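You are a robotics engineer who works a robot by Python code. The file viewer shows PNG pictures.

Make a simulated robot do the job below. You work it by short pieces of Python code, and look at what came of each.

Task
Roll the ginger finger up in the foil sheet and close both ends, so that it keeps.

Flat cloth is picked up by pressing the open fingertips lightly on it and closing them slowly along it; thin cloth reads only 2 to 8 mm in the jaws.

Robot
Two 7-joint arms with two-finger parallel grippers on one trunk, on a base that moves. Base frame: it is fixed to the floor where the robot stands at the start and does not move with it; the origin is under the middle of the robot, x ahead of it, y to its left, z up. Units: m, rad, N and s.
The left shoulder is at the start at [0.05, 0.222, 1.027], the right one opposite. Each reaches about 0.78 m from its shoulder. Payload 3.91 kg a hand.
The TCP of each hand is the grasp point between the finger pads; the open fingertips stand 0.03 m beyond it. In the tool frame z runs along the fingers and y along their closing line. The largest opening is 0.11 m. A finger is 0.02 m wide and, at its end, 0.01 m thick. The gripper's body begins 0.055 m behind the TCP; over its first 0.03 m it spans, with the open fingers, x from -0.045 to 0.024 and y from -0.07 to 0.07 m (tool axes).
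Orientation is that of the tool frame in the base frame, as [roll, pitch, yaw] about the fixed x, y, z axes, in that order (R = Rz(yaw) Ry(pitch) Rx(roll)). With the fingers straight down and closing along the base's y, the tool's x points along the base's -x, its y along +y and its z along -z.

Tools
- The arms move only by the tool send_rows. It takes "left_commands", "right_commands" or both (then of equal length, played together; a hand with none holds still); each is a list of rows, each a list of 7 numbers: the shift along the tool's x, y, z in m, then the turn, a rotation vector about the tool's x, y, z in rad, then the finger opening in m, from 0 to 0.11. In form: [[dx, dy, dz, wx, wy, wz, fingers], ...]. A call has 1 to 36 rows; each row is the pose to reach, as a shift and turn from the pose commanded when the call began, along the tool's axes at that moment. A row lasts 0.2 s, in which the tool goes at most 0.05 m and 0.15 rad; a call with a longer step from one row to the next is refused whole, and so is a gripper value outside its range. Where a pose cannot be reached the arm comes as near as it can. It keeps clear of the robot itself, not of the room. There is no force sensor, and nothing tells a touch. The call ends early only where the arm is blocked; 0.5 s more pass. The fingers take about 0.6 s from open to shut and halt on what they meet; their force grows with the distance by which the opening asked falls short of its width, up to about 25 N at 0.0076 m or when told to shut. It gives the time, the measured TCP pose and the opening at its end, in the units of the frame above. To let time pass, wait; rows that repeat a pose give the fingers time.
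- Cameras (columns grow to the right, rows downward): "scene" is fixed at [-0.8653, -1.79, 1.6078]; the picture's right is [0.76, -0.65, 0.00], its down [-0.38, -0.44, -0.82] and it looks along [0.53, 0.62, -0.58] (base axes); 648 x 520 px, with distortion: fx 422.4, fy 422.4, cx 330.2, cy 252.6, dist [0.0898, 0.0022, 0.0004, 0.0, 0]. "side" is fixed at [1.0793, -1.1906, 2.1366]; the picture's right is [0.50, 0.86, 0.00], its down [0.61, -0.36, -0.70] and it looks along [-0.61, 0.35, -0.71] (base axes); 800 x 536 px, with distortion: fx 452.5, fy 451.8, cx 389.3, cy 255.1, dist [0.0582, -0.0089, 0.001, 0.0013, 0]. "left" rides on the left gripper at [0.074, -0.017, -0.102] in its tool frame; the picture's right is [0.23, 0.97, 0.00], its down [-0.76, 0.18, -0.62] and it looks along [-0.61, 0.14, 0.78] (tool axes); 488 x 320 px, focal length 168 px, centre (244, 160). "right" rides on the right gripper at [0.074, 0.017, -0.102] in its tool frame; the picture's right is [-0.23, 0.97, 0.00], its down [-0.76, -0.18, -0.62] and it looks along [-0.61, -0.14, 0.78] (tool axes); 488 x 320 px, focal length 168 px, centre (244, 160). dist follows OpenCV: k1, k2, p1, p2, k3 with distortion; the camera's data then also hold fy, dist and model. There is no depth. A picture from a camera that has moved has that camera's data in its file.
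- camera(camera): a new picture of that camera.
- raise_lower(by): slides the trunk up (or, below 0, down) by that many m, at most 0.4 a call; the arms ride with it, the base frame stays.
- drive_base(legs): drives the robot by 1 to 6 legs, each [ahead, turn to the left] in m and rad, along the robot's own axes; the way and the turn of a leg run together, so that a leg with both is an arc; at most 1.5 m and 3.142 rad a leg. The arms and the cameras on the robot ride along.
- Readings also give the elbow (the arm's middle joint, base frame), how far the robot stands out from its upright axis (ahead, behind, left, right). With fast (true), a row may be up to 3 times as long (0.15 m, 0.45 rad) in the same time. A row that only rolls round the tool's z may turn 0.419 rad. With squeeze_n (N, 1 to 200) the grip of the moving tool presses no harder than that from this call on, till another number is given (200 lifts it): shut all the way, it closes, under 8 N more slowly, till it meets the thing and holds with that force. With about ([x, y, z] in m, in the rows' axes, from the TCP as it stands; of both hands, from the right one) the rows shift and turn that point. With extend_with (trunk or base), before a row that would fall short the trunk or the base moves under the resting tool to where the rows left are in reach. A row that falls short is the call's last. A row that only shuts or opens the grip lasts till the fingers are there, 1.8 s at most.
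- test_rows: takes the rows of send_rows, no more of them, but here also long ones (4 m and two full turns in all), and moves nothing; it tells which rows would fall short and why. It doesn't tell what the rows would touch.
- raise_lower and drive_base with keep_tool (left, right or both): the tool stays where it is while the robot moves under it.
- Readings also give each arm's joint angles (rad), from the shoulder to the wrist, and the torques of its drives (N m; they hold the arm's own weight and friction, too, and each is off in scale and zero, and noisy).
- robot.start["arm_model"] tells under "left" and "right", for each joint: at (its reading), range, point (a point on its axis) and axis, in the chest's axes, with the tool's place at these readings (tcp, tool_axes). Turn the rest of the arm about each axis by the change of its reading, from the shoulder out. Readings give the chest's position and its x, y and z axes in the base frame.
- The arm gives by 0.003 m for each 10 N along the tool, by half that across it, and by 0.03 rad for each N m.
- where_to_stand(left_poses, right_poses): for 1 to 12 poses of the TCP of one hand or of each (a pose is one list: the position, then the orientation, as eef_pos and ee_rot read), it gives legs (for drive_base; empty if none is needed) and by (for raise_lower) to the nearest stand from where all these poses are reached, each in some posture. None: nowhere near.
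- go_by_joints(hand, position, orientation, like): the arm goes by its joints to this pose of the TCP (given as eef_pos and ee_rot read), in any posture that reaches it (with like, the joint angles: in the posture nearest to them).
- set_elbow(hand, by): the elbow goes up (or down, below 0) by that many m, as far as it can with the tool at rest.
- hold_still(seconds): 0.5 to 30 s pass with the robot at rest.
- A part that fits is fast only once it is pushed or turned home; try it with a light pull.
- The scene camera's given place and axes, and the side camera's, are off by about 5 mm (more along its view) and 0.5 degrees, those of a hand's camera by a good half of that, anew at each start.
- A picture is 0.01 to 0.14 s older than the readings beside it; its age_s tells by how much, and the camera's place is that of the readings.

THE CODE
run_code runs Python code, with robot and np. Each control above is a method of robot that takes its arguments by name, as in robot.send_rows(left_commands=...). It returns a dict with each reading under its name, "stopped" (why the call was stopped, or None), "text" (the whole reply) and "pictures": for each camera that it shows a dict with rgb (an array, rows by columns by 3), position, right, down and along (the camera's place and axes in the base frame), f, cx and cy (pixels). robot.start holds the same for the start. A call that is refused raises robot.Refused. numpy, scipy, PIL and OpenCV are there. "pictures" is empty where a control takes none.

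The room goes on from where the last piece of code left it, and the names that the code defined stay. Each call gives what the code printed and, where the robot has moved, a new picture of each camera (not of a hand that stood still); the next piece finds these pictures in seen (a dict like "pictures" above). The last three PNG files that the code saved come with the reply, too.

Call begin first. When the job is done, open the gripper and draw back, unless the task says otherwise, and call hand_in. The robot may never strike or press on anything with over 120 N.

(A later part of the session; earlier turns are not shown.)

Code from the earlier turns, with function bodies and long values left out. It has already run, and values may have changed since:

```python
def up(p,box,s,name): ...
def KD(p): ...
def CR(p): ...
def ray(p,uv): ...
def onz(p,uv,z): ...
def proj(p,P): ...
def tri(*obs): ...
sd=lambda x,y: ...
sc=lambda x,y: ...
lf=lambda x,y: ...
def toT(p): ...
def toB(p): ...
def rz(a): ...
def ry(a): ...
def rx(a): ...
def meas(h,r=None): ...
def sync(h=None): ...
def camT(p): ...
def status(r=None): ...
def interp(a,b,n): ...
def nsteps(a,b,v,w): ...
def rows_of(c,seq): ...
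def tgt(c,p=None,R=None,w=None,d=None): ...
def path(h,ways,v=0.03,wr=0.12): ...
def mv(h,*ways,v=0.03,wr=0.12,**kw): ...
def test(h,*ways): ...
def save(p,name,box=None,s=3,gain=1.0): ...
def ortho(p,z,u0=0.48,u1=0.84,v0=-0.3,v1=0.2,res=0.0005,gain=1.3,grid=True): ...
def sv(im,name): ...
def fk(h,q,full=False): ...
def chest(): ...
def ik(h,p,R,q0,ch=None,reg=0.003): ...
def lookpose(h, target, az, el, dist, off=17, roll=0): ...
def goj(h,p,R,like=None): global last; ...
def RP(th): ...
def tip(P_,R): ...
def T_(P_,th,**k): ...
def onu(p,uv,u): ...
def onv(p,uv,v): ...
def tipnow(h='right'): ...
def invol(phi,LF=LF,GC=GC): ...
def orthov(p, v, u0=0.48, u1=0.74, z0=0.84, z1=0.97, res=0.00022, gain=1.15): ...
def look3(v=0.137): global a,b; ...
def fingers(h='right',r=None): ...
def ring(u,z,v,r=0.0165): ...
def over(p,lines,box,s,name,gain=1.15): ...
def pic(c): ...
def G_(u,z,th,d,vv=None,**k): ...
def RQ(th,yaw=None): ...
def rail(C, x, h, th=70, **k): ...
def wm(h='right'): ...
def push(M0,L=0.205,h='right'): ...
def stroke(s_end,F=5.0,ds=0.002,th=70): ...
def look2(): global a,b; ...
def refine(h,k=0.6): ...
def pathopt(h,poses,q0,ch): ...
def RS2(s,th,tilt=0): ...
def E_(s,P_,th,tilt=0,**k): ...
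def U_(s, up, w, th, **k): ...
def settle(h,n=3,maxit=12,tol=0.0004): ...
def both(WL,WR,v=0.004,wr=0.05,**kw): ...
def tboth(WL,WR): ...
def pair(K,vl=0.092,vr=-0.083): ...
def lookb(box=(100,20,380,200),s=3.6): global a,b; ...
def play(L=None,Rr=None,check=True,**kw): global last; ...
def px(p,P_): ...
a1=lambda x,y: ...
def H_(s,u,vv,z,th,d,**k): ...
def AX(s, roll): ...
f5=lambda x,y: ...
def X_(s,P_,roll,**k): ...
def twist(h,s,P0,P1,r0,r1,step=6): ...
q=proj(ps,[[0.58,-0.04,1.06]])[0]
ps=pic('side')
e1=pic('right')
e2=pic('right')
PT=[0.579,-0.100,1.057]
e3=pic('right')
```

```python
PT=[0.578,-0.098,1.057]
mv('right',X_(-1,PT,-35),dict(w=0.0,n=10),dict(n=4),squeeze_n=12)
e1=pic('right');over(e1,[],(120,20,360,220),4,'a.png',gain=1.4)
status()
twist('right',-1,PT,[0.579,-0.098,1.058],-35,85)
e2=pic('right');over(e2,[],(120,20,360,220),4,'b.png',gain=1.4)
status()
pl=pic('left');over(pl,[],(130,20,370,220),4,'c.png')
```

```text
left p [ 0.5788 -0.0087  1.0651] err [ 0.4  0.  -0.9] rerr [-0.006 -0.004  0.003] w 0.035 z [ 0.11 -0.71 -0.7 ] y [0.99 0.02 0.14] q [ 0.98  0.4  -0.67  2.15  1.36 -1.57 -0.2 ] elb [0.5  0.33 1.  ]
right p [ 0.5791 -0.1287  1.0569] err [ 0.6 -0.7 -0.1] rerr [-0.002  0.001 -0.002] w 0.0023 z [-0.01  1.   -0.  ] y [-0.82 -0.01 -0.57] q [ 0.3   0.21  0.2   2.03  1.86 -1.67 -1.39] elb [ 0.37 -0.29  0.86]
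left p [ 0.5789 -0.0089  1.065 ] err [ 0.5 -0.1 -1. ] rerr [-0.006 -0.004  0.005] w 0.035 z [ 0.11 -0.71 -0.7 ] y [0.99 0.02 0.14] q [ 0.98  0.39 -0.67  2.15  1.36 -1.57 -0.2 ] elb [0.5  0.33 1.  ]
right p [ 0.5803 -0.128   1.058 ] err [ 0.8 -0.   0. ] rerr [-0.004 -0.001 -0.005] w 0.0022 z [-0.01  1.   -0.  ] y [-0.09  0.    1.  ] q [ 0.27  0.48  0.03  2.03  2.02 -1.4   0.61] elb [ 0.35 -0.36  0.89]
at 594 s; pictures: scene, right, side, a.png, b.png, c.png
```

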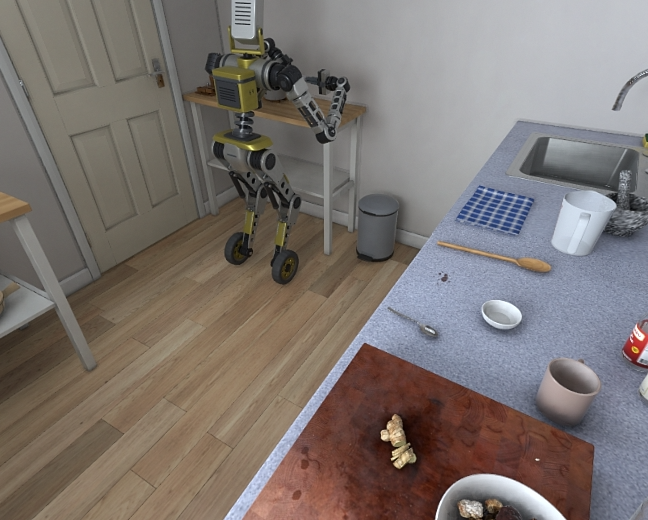

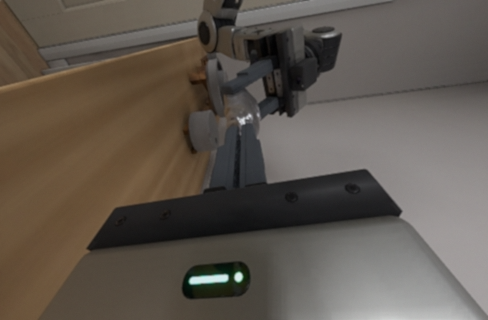

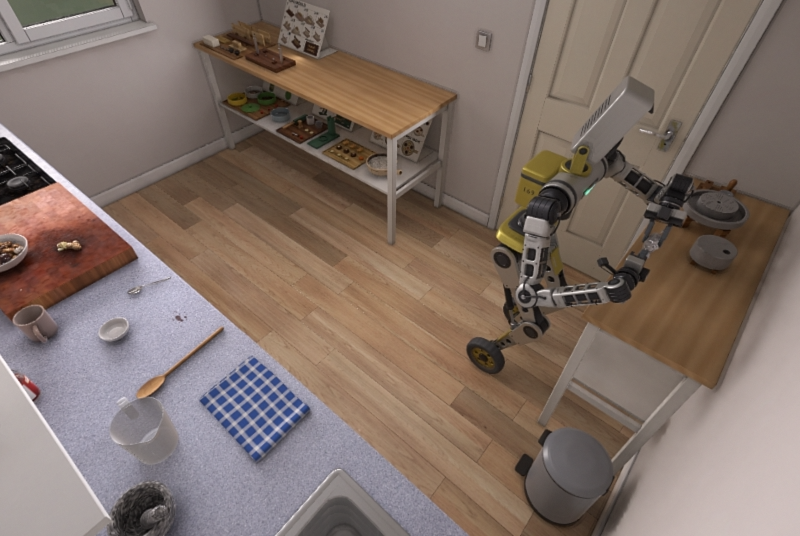

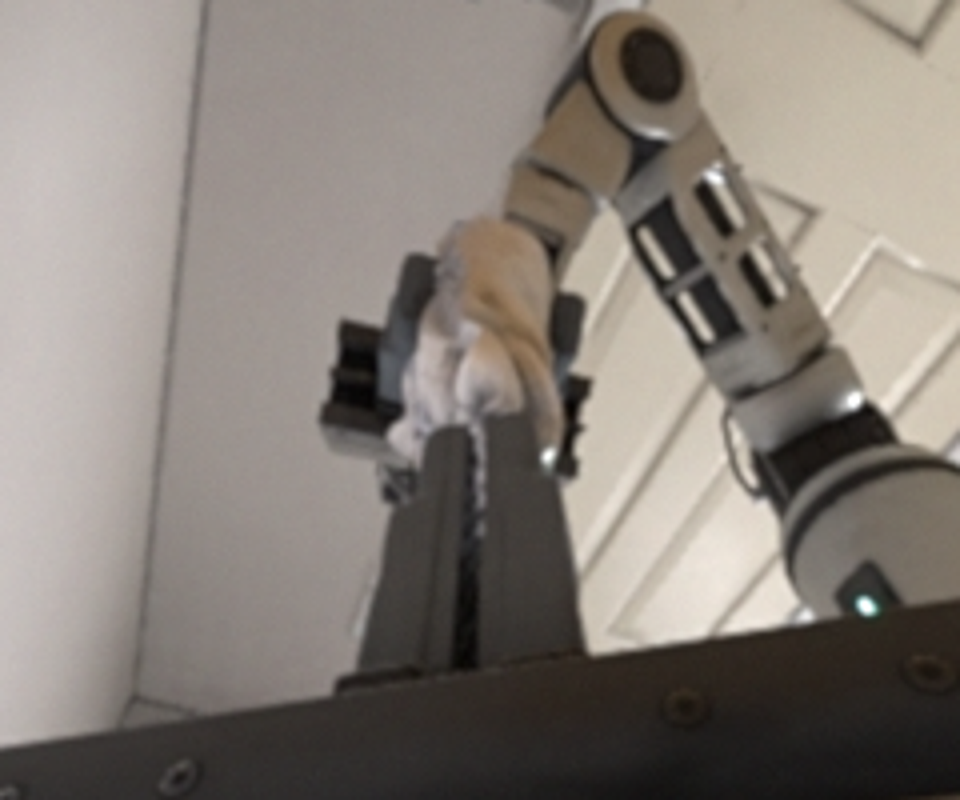

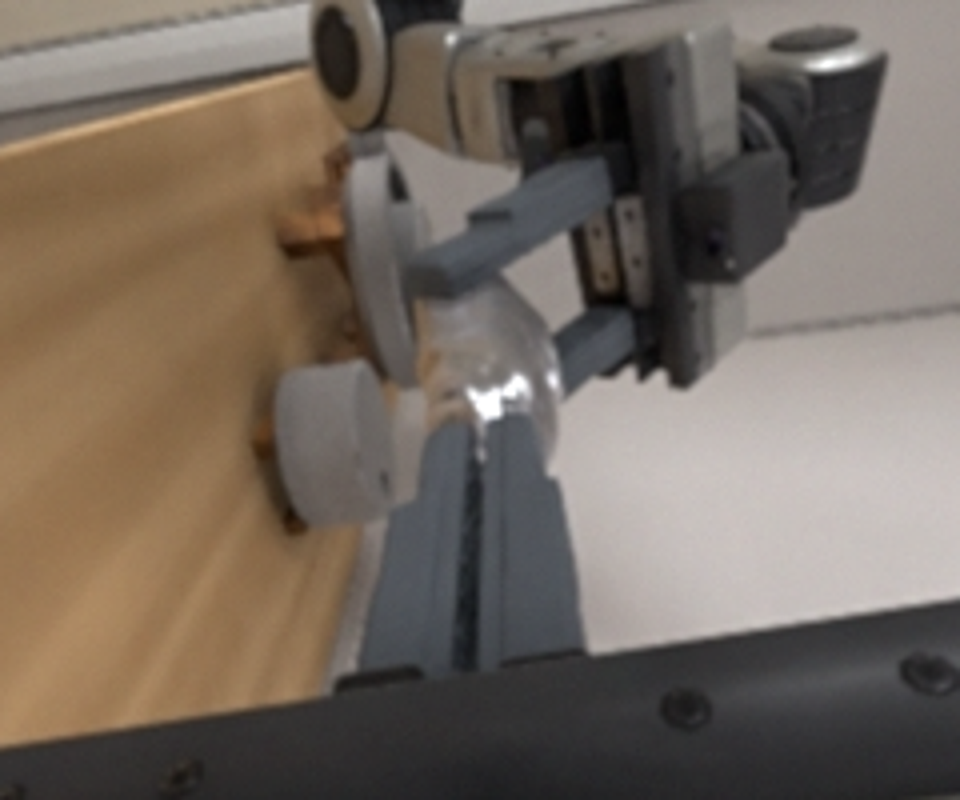

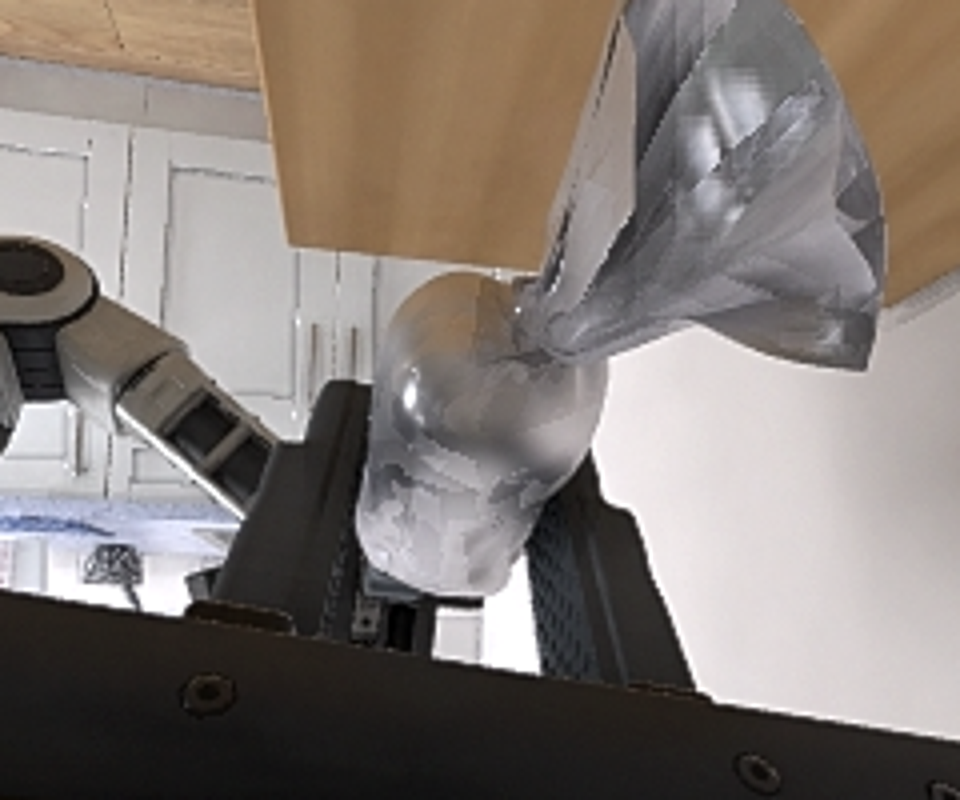

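```python
twist('right',-1,[0.579,-0.098,1.058],[0.579,-0.097,1.058],85,150)
e1=pic('right');over(e1,[],(120,20,360,220),4,'a.png',gain=1.2)
twist('right',-1,[0.579,-0.097,1.058],[0.579,-0.096,1.058],150,215)
e2=pic('right');over(e2,[],(120,20,360,220),4,'b.png',gain=1.2)
status()
ps=pic('side')
over(ps,[],(int(q[0]-50),int(q[1]-45),int(q[0]+50),int(q[1]+45)),9,'c.png')
```

```text
left p [ 0.5788 -0.0087  1.0651] err [ 0.4  0.  -0.9] rerr [-0.006 -0.004  0.005] w 0.035 z [ 0.11 -0.71 -0.7 ] y [0.99 0.02 0.14] q [ 0.98  0.4  -0.67  2.15  1.36 -1.57 -0.2 ] elb [0.5  0.33 1.  ]
right p [ 0.5808 -0.1264  1.058 ] err [ 1.3 -0.4  0. ] rerr [-0.004  0.003 -0.002] w 0.002 z [-0.01  1.   -0.  ] y [ 0.82  0.01 -0.58] q [ 0.34  0.88 -0.29  2.03  2.36 -1.06  2.62] elb [ 0.35 -0.45  0.96]
at 599 s; pictures: scene, right, side, a.png, b.png, c.png
```

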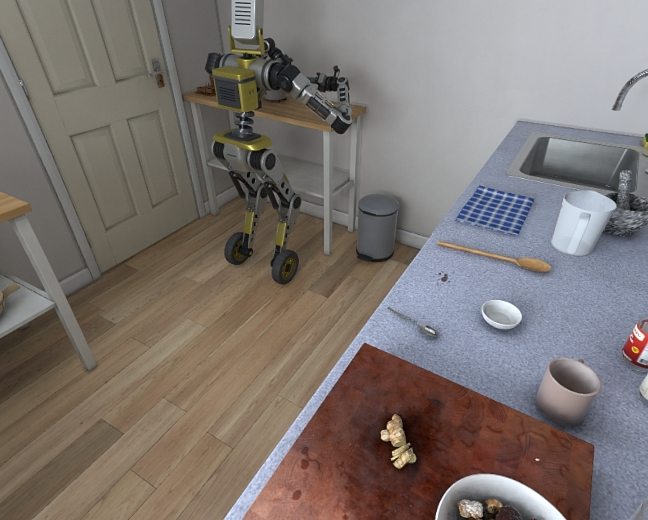

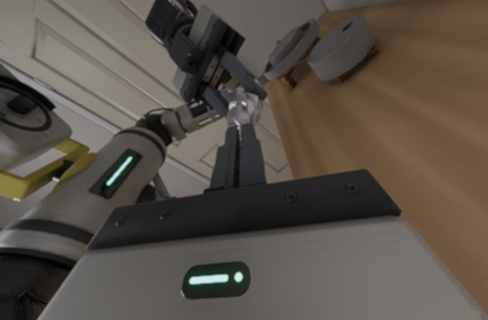

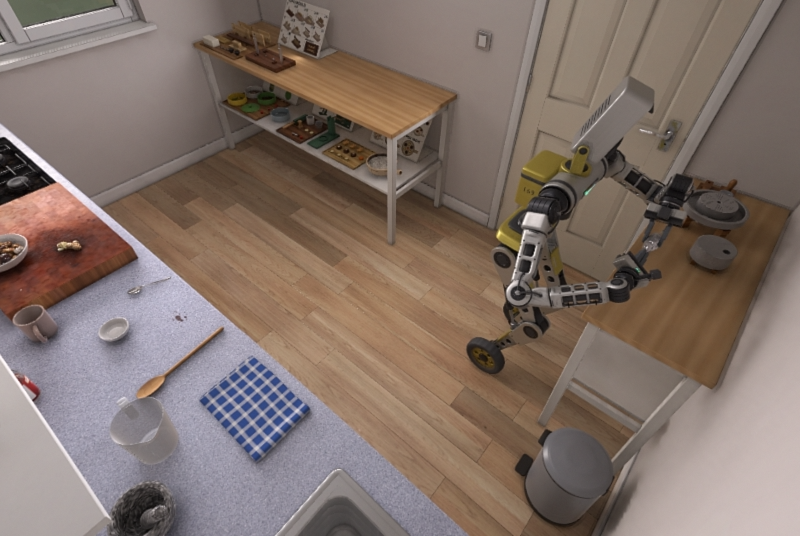

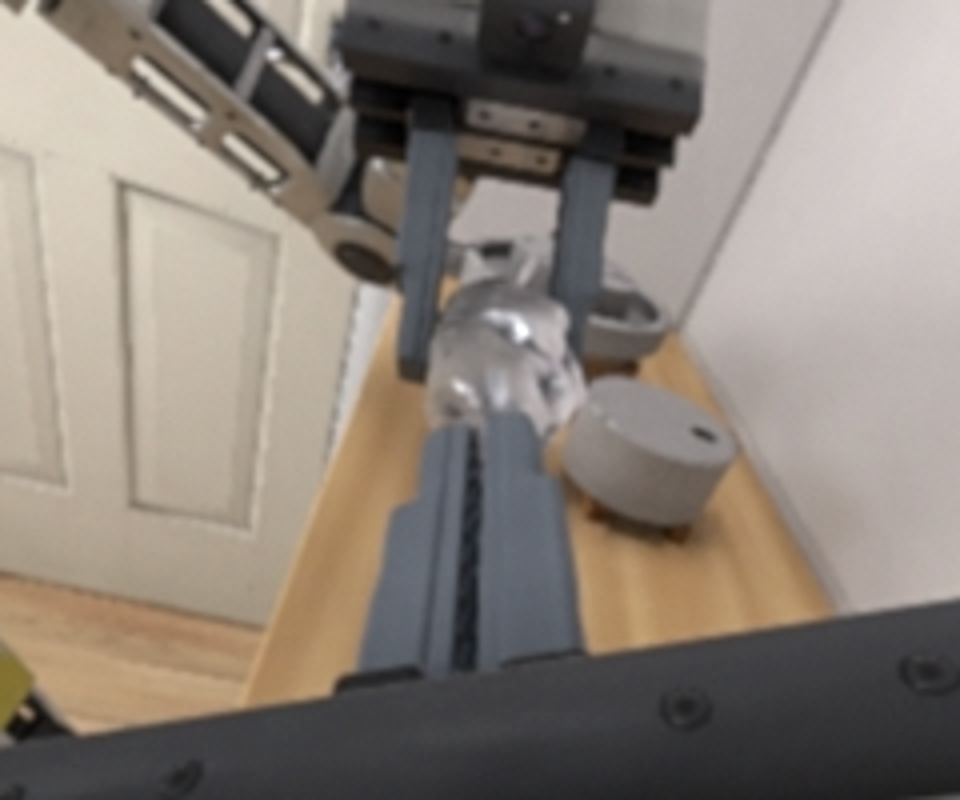

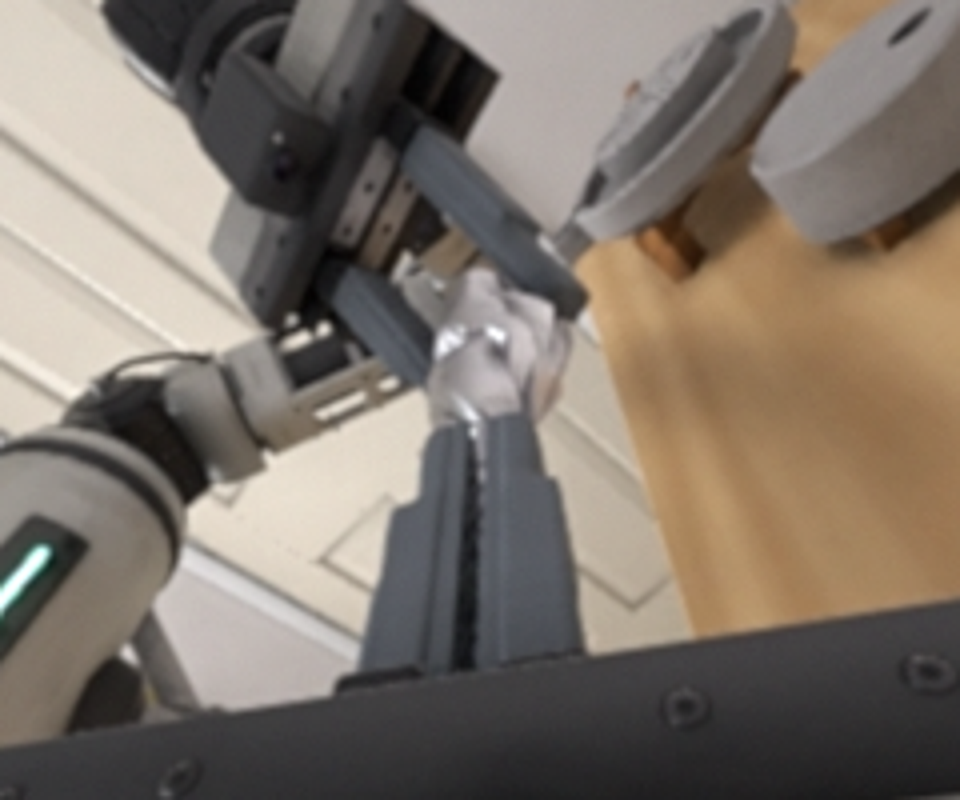

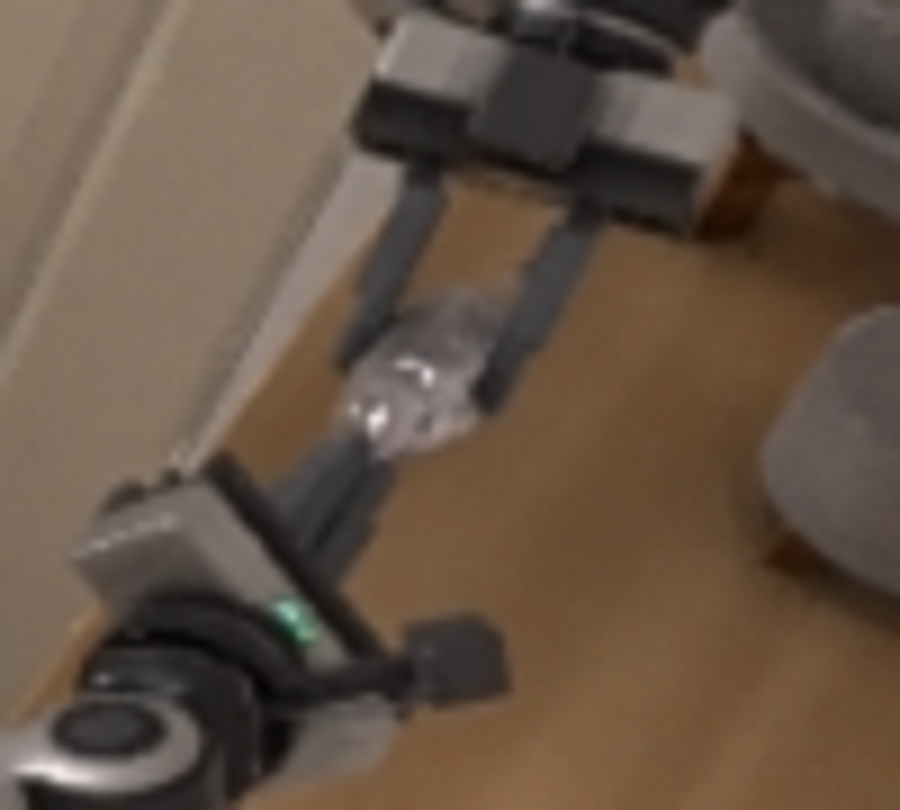

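```python
mv('right',dict(n=3),dict(w=0.02,n=6),dict(w=0.08,n=5))
e1=pic('right');over(e1,[],(150,40,330,200),5,'a.png')
PT=[0.579,-0.100,1.058]
mv('right',X_(-1,PT,170),X_(-1,PT,125),v=0.02,wr=0.12)
e2=pic('right');over(e2,[],(150,40,330,200),5,'b.png')
mv('right',X_(-1,PT,80),X_(-1,PT,35),v=0.02,wr=0.12)
e3=pic('right');over(e3,[],(150,40,330,200),5,'c.png',gain=1.4)
status()
```

```text
left p [ 0.5788 -0.0087  1.0651] err [ 0.4  0.  -0.9] rerr [-0.006 -0.004  0.005] w 0.035 z [ 0.11 -0.71 -0.7 ] y [0.99 0.02 0.14] q [ 0.98  0.39 -0.67  2.15  1.36 -1.57 -0.2 ] elb [0.5  0.33 1.  ]
right p [ 0.5803 -0.1299  1.058 ] err [0.8 0.1 0. ] rerr [-0.002 -0.     0.   ] w 0.0802 z [-0.02  1.   -0.  ] y [-0.82 -0.01  0.57] q [ 0.28  0.35  0.12  2.03  1.94 -1.54 -0.21] elb [ 0.36 -0.32  0.88]
at 609 s; pictures: scene, right, side, a.png, b.png, c.png
```

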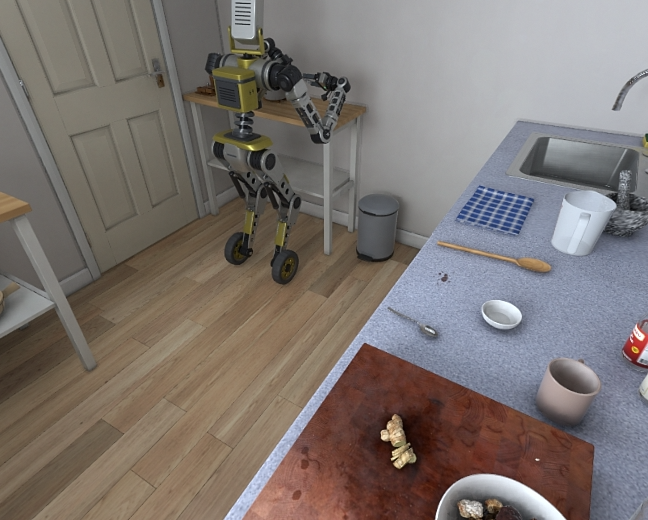

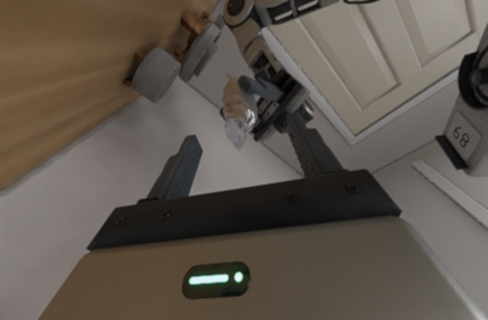

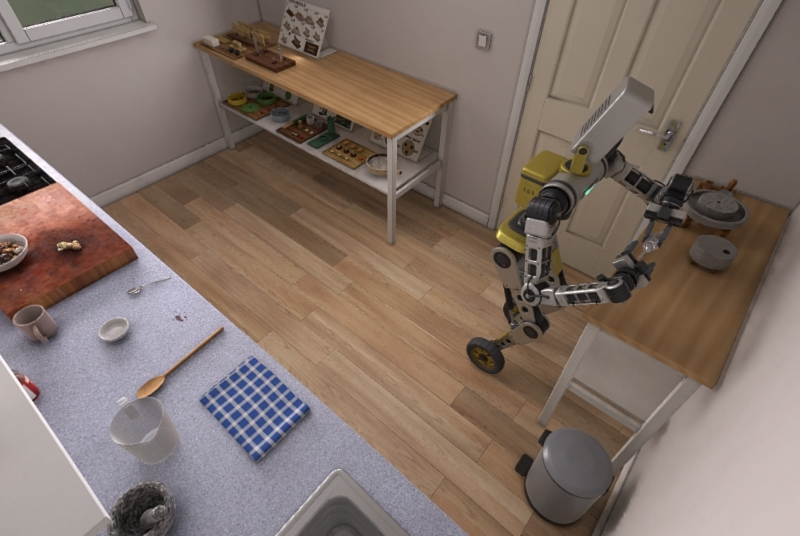

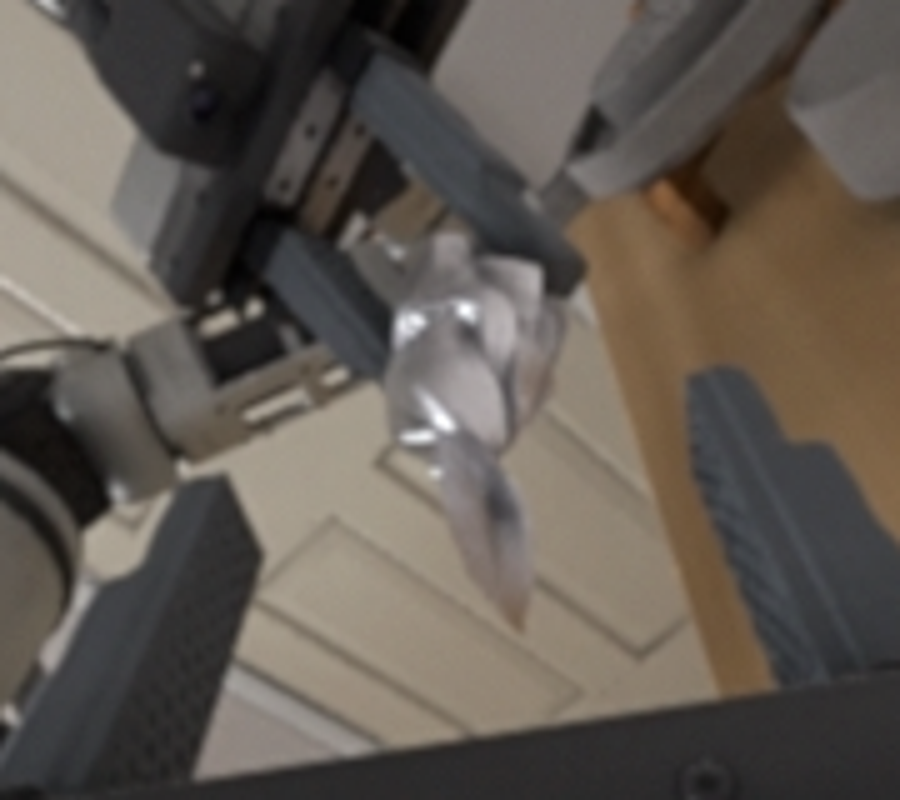

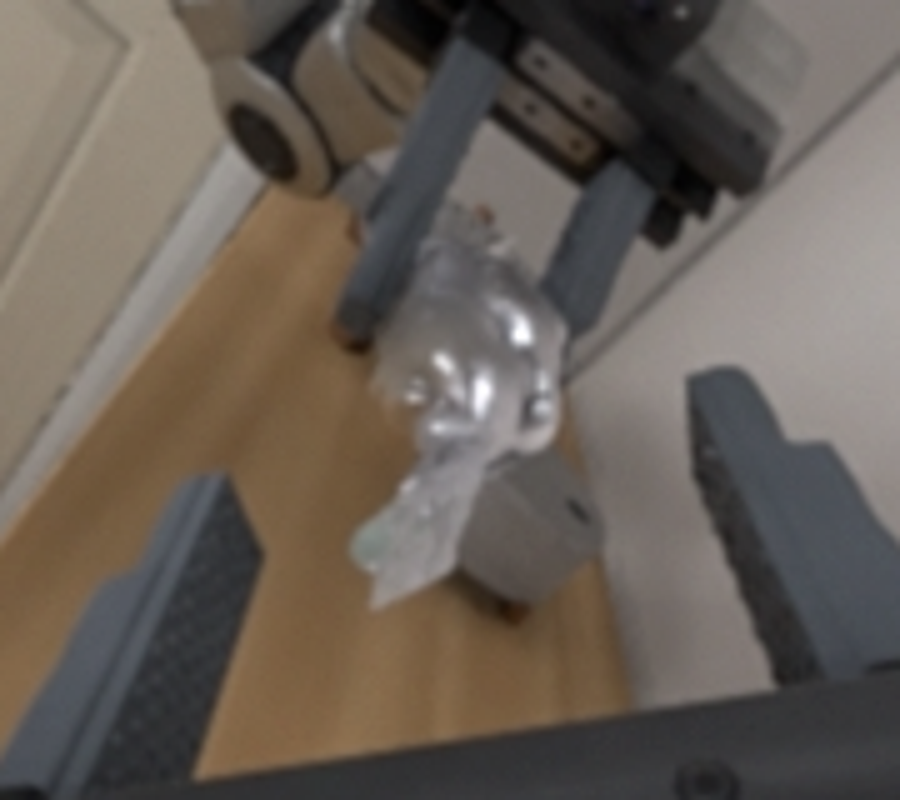

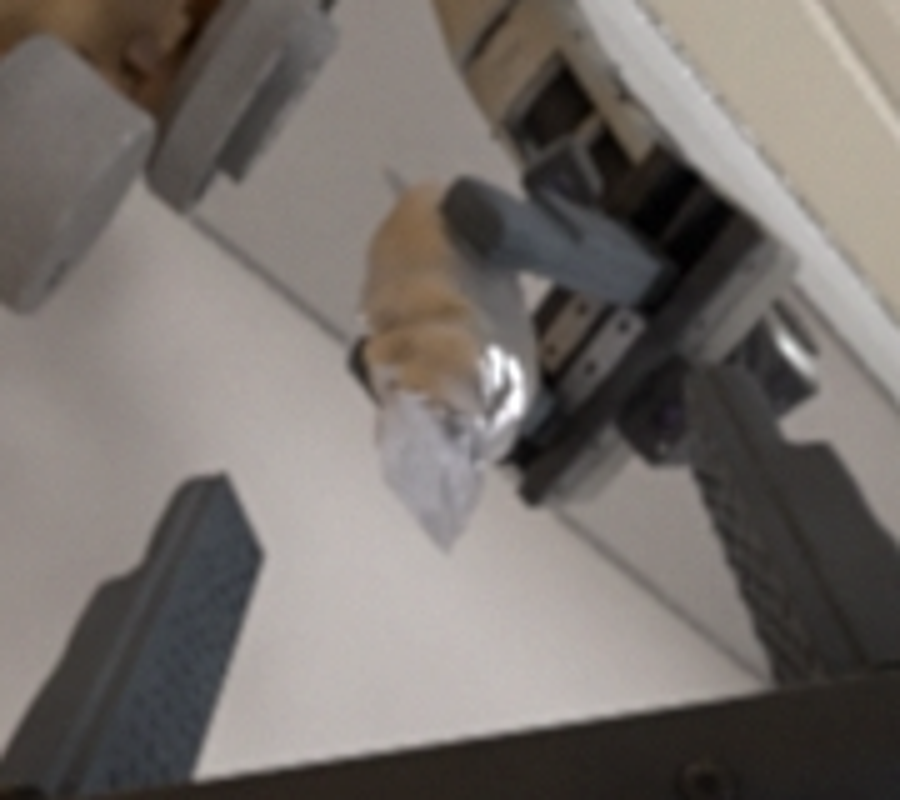

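```python
mv('right',X_(-1,[0.579,-0.16,1.065],0),E_(-1,[0.578,-0.16,1.115],8,60),E_(-1,[0.573,-0.11,1.115],8,30),v=0.02,wr=0.12)
mv('right',E_(-1,[0.573,-0.066,1.095],8,0,w=0.09),v=0.015,wr=0.1)
g1=pic('right');over(g1,[],(150,20,330,200),5,'a.png')
status()
def around(th,d=0.035,v=-0.066,tilt=0):
    R=RS2(-1,th,tilt);P=np.array([0.58,v,1.058])-d*RS2(-1,th,0)[:,2]
    return dict(p=tip(P,R),R=R)
for th in (-20,-40,-55,40,60):
    print(th,test('right',around(th)))
```

```text
left p [ 0.5788 -0.009   1.0649] err [ 0.4 -0.2 -1.1] rerr [-0.006 -0.004  0.005] w 0.035 z [ 0.11 -0.71 -0.7 ] y [0.99 0.02 0.14] q [ 0.98  0.39 -0.67  2.15  1.35 -1.57 -0.2 ] elb [0.5  0.33 1.  ]
right p [ 0.5696 -0.0681  1.1235] err [ 0.8 -2.  -1.2] rerr [-0.003 -0.002 -0.003] w 0.0902 z [ 0.14 -0.   -0.99] y [-0.99 -0.01 -0.14] q [ 1.89  0.48 -1.31  1.94  1.85 -1.83 -0.07] elb [ 0.52 -0.34  1.23]
every row is in reach
-20 None
every row is in reach
-40 None
right hand would fall short: row 1 (row 1: joint 5, 6 at its end (1 is at the shoulder); short by 0.01 m and 0.157 rad; the last pose is in reach with the trunk moved by 0.1 m; with extend_with the robot looks for a place from which the rows are in reach)
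-55 None
every row is in reach
40 None
right hand would fall short: row 1 (row 1: joint 4 at its end (1 is at the shoulder); short by 0.013 m and 0.192 rad; the last pose is in reach with the trunk moved by -0.1 m; with extend_with the robot looks for a place from which the rows are in reach)
60 None
at 614 s; pictures: scene, right, side, a.png
```

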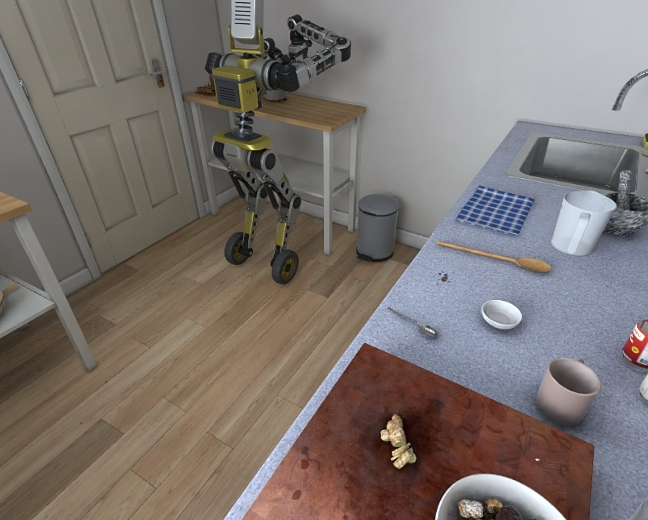

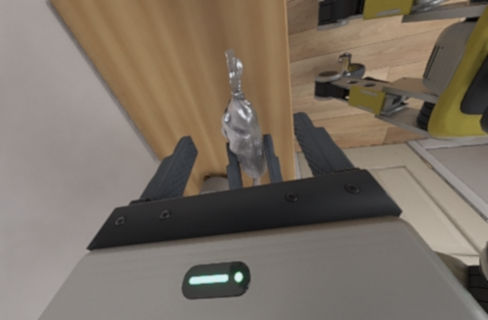

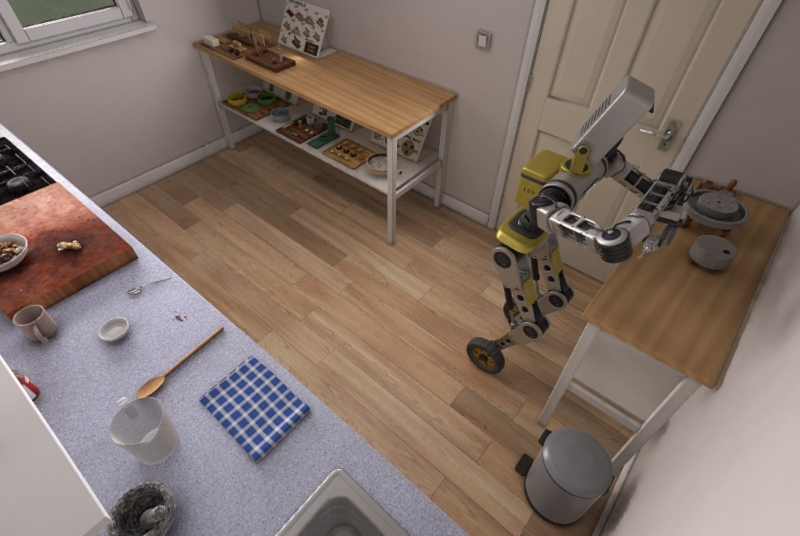

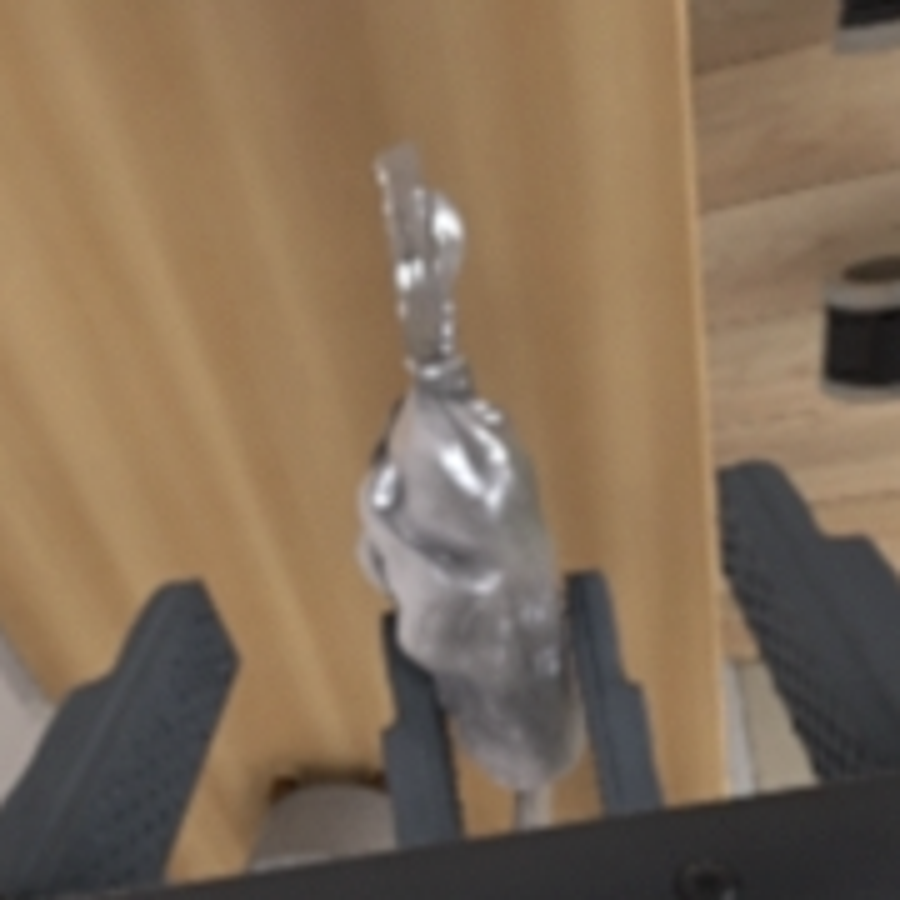

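```python
mv('right',around(-15,0.02),around(-40,0.02),v=0.015,wr=0.1)
g2=pic('right');over(g2,[],(150,20,330,200),5,'a.png')
status()
sv(ortho(g1,1.06,0.54,0.63,-0.16,0.08,0.00024,grid=True),'b.png')
pl=pic('left');over(pl,[],(130,0,370,220),4,'c.png')
```

```text
left p [ 0.5787 -0.0088  1.0651] err [ 0.3 -0.  -0.9] rerr [-0.006 -0.004  0.005] w 0.035 z [ 0.11 -0.71 -0.7 ] y [0.99 0.02 0.14] q [ 0.98  0.39 -0.67  2.15  1.36 -1.57 -0.2 ] elb [0.5  0.33 1.  ]
right p [ 0.613  -0.0664  1.0976] err [ 0.9 -0.9  1.3] rerr [ 0.002 -0.004  0.   ] w 0.0902 z [-0.64 -0.01 -0.77] y [-0.77 -0.01  0.64] q [ 1.88  0.26 -1.74  1.18  2.47 -2.02 -0.53] elb [ 0.54 -0.28  1.22]
at 616 s; pictures: scene, right, side, a.png, b.png, c.png
```

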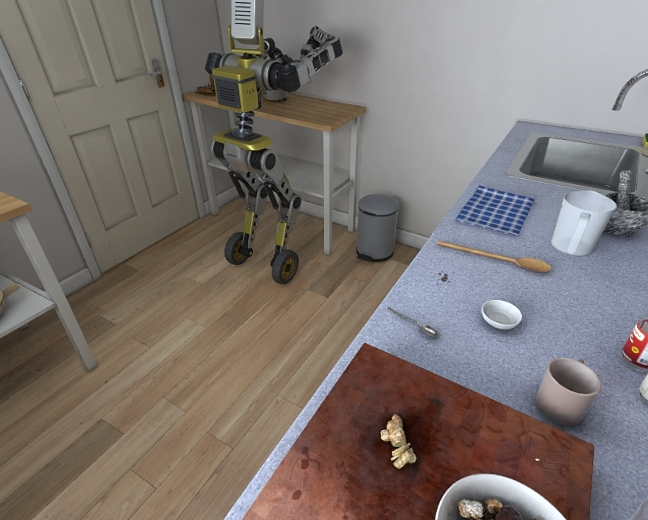

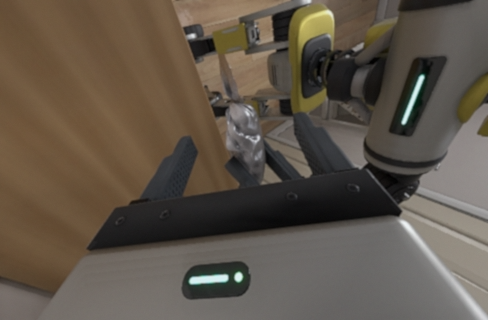

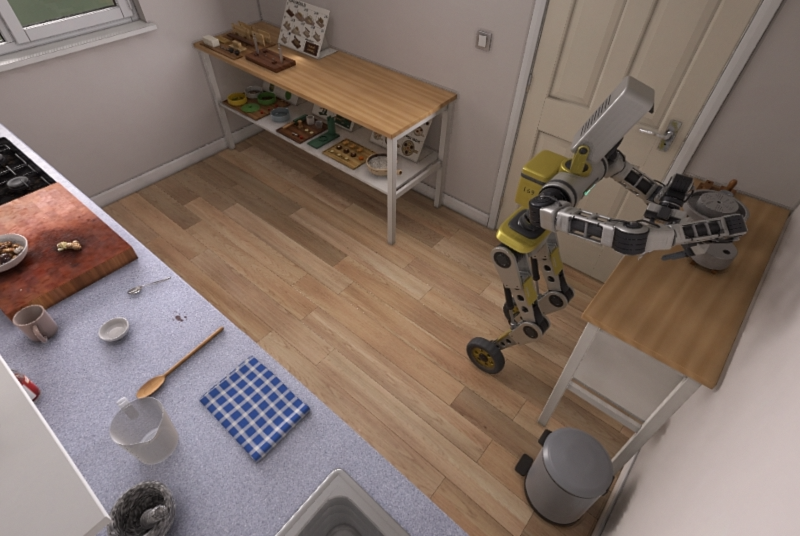

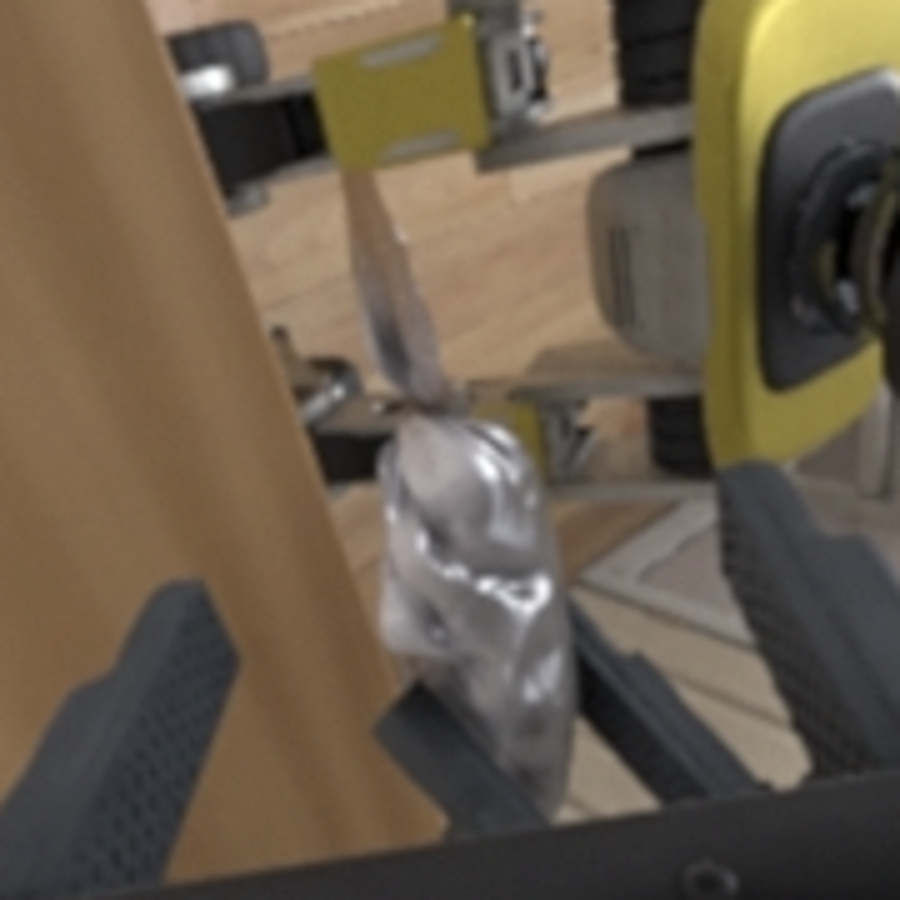

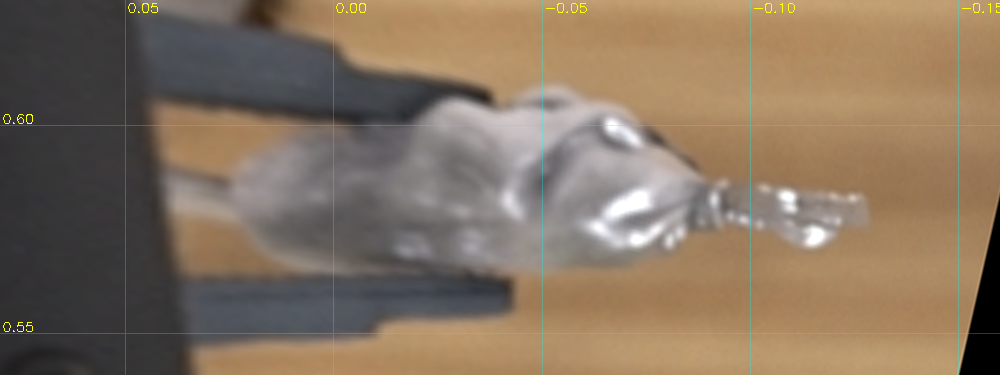

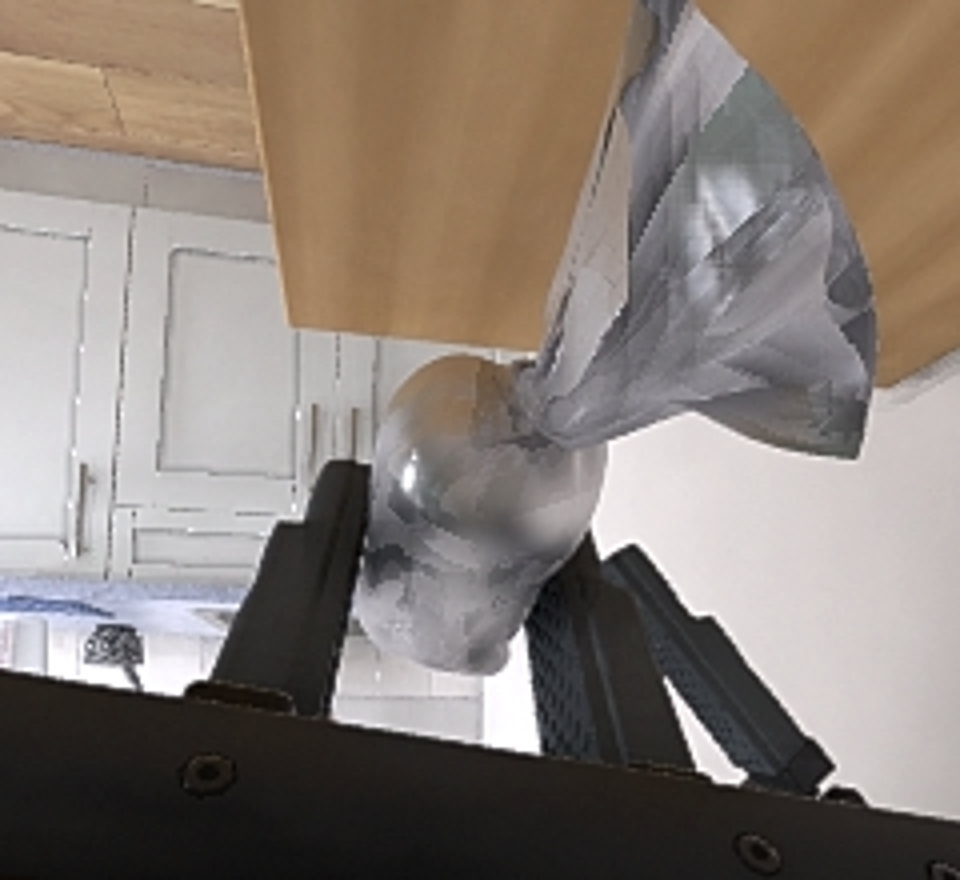

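```python
def grip(th,v,d=0.011,c=(0.5805,1.056)):
    R=RS2(-1,th,0);P=np.array([c[0],v,c[1]])+d*R[:,2]
    return dict(p=tip(P,R),R=R)
mv('right',dict(w=0.075,n=2),grip(-30,-0.058,-0.02),grip(-30,-0.058,0.011),v=0.01,wr=0.1)
refine('right',1)
g=pic('right');over(g,[],(150,40,330,220),5,'a.png')
mv('right',dict(w=0.046,n=5),dict(w=0.02,n=10),dict(n=2),squeeze_n=10)
g=pic('right');over(g,[],(150,40,330,220),5,'b.png')
status()
pl=pic('left');over(pl,[],(130,0,370,220),4,'c.png')
```

```text
left p [ 0.579  -0.0087  1.065 ] err [ 0.6  0.1 -1. ] rerr [-0.005 -0.006  0.008] w 0.035 z [ 0.12 -0.71 -0.7 ] y [0.99 0.02 0.14] q [ 0.98  0.39 -0.67  2.15  1.35 -1.57 -0.2 ] elb [0.5  0.33 1.  ]
right p [ 0.5901 -0.0581  1.0727] err [-1.3  0.7  2.1] rerr [ 0.003 -0.006 -0.003] w 0.0342 z [-0.5  -0.01 -0.87] y [-0.87 -0.01  0.5 ] q [ 1.94  0.34 -1.76  1.45  2.38 -1.79 -0.46] elb [ 0.53 -0.3   1.24]
at 623 s; pictures: scene, right, side, a.png, b.png, c.png
```

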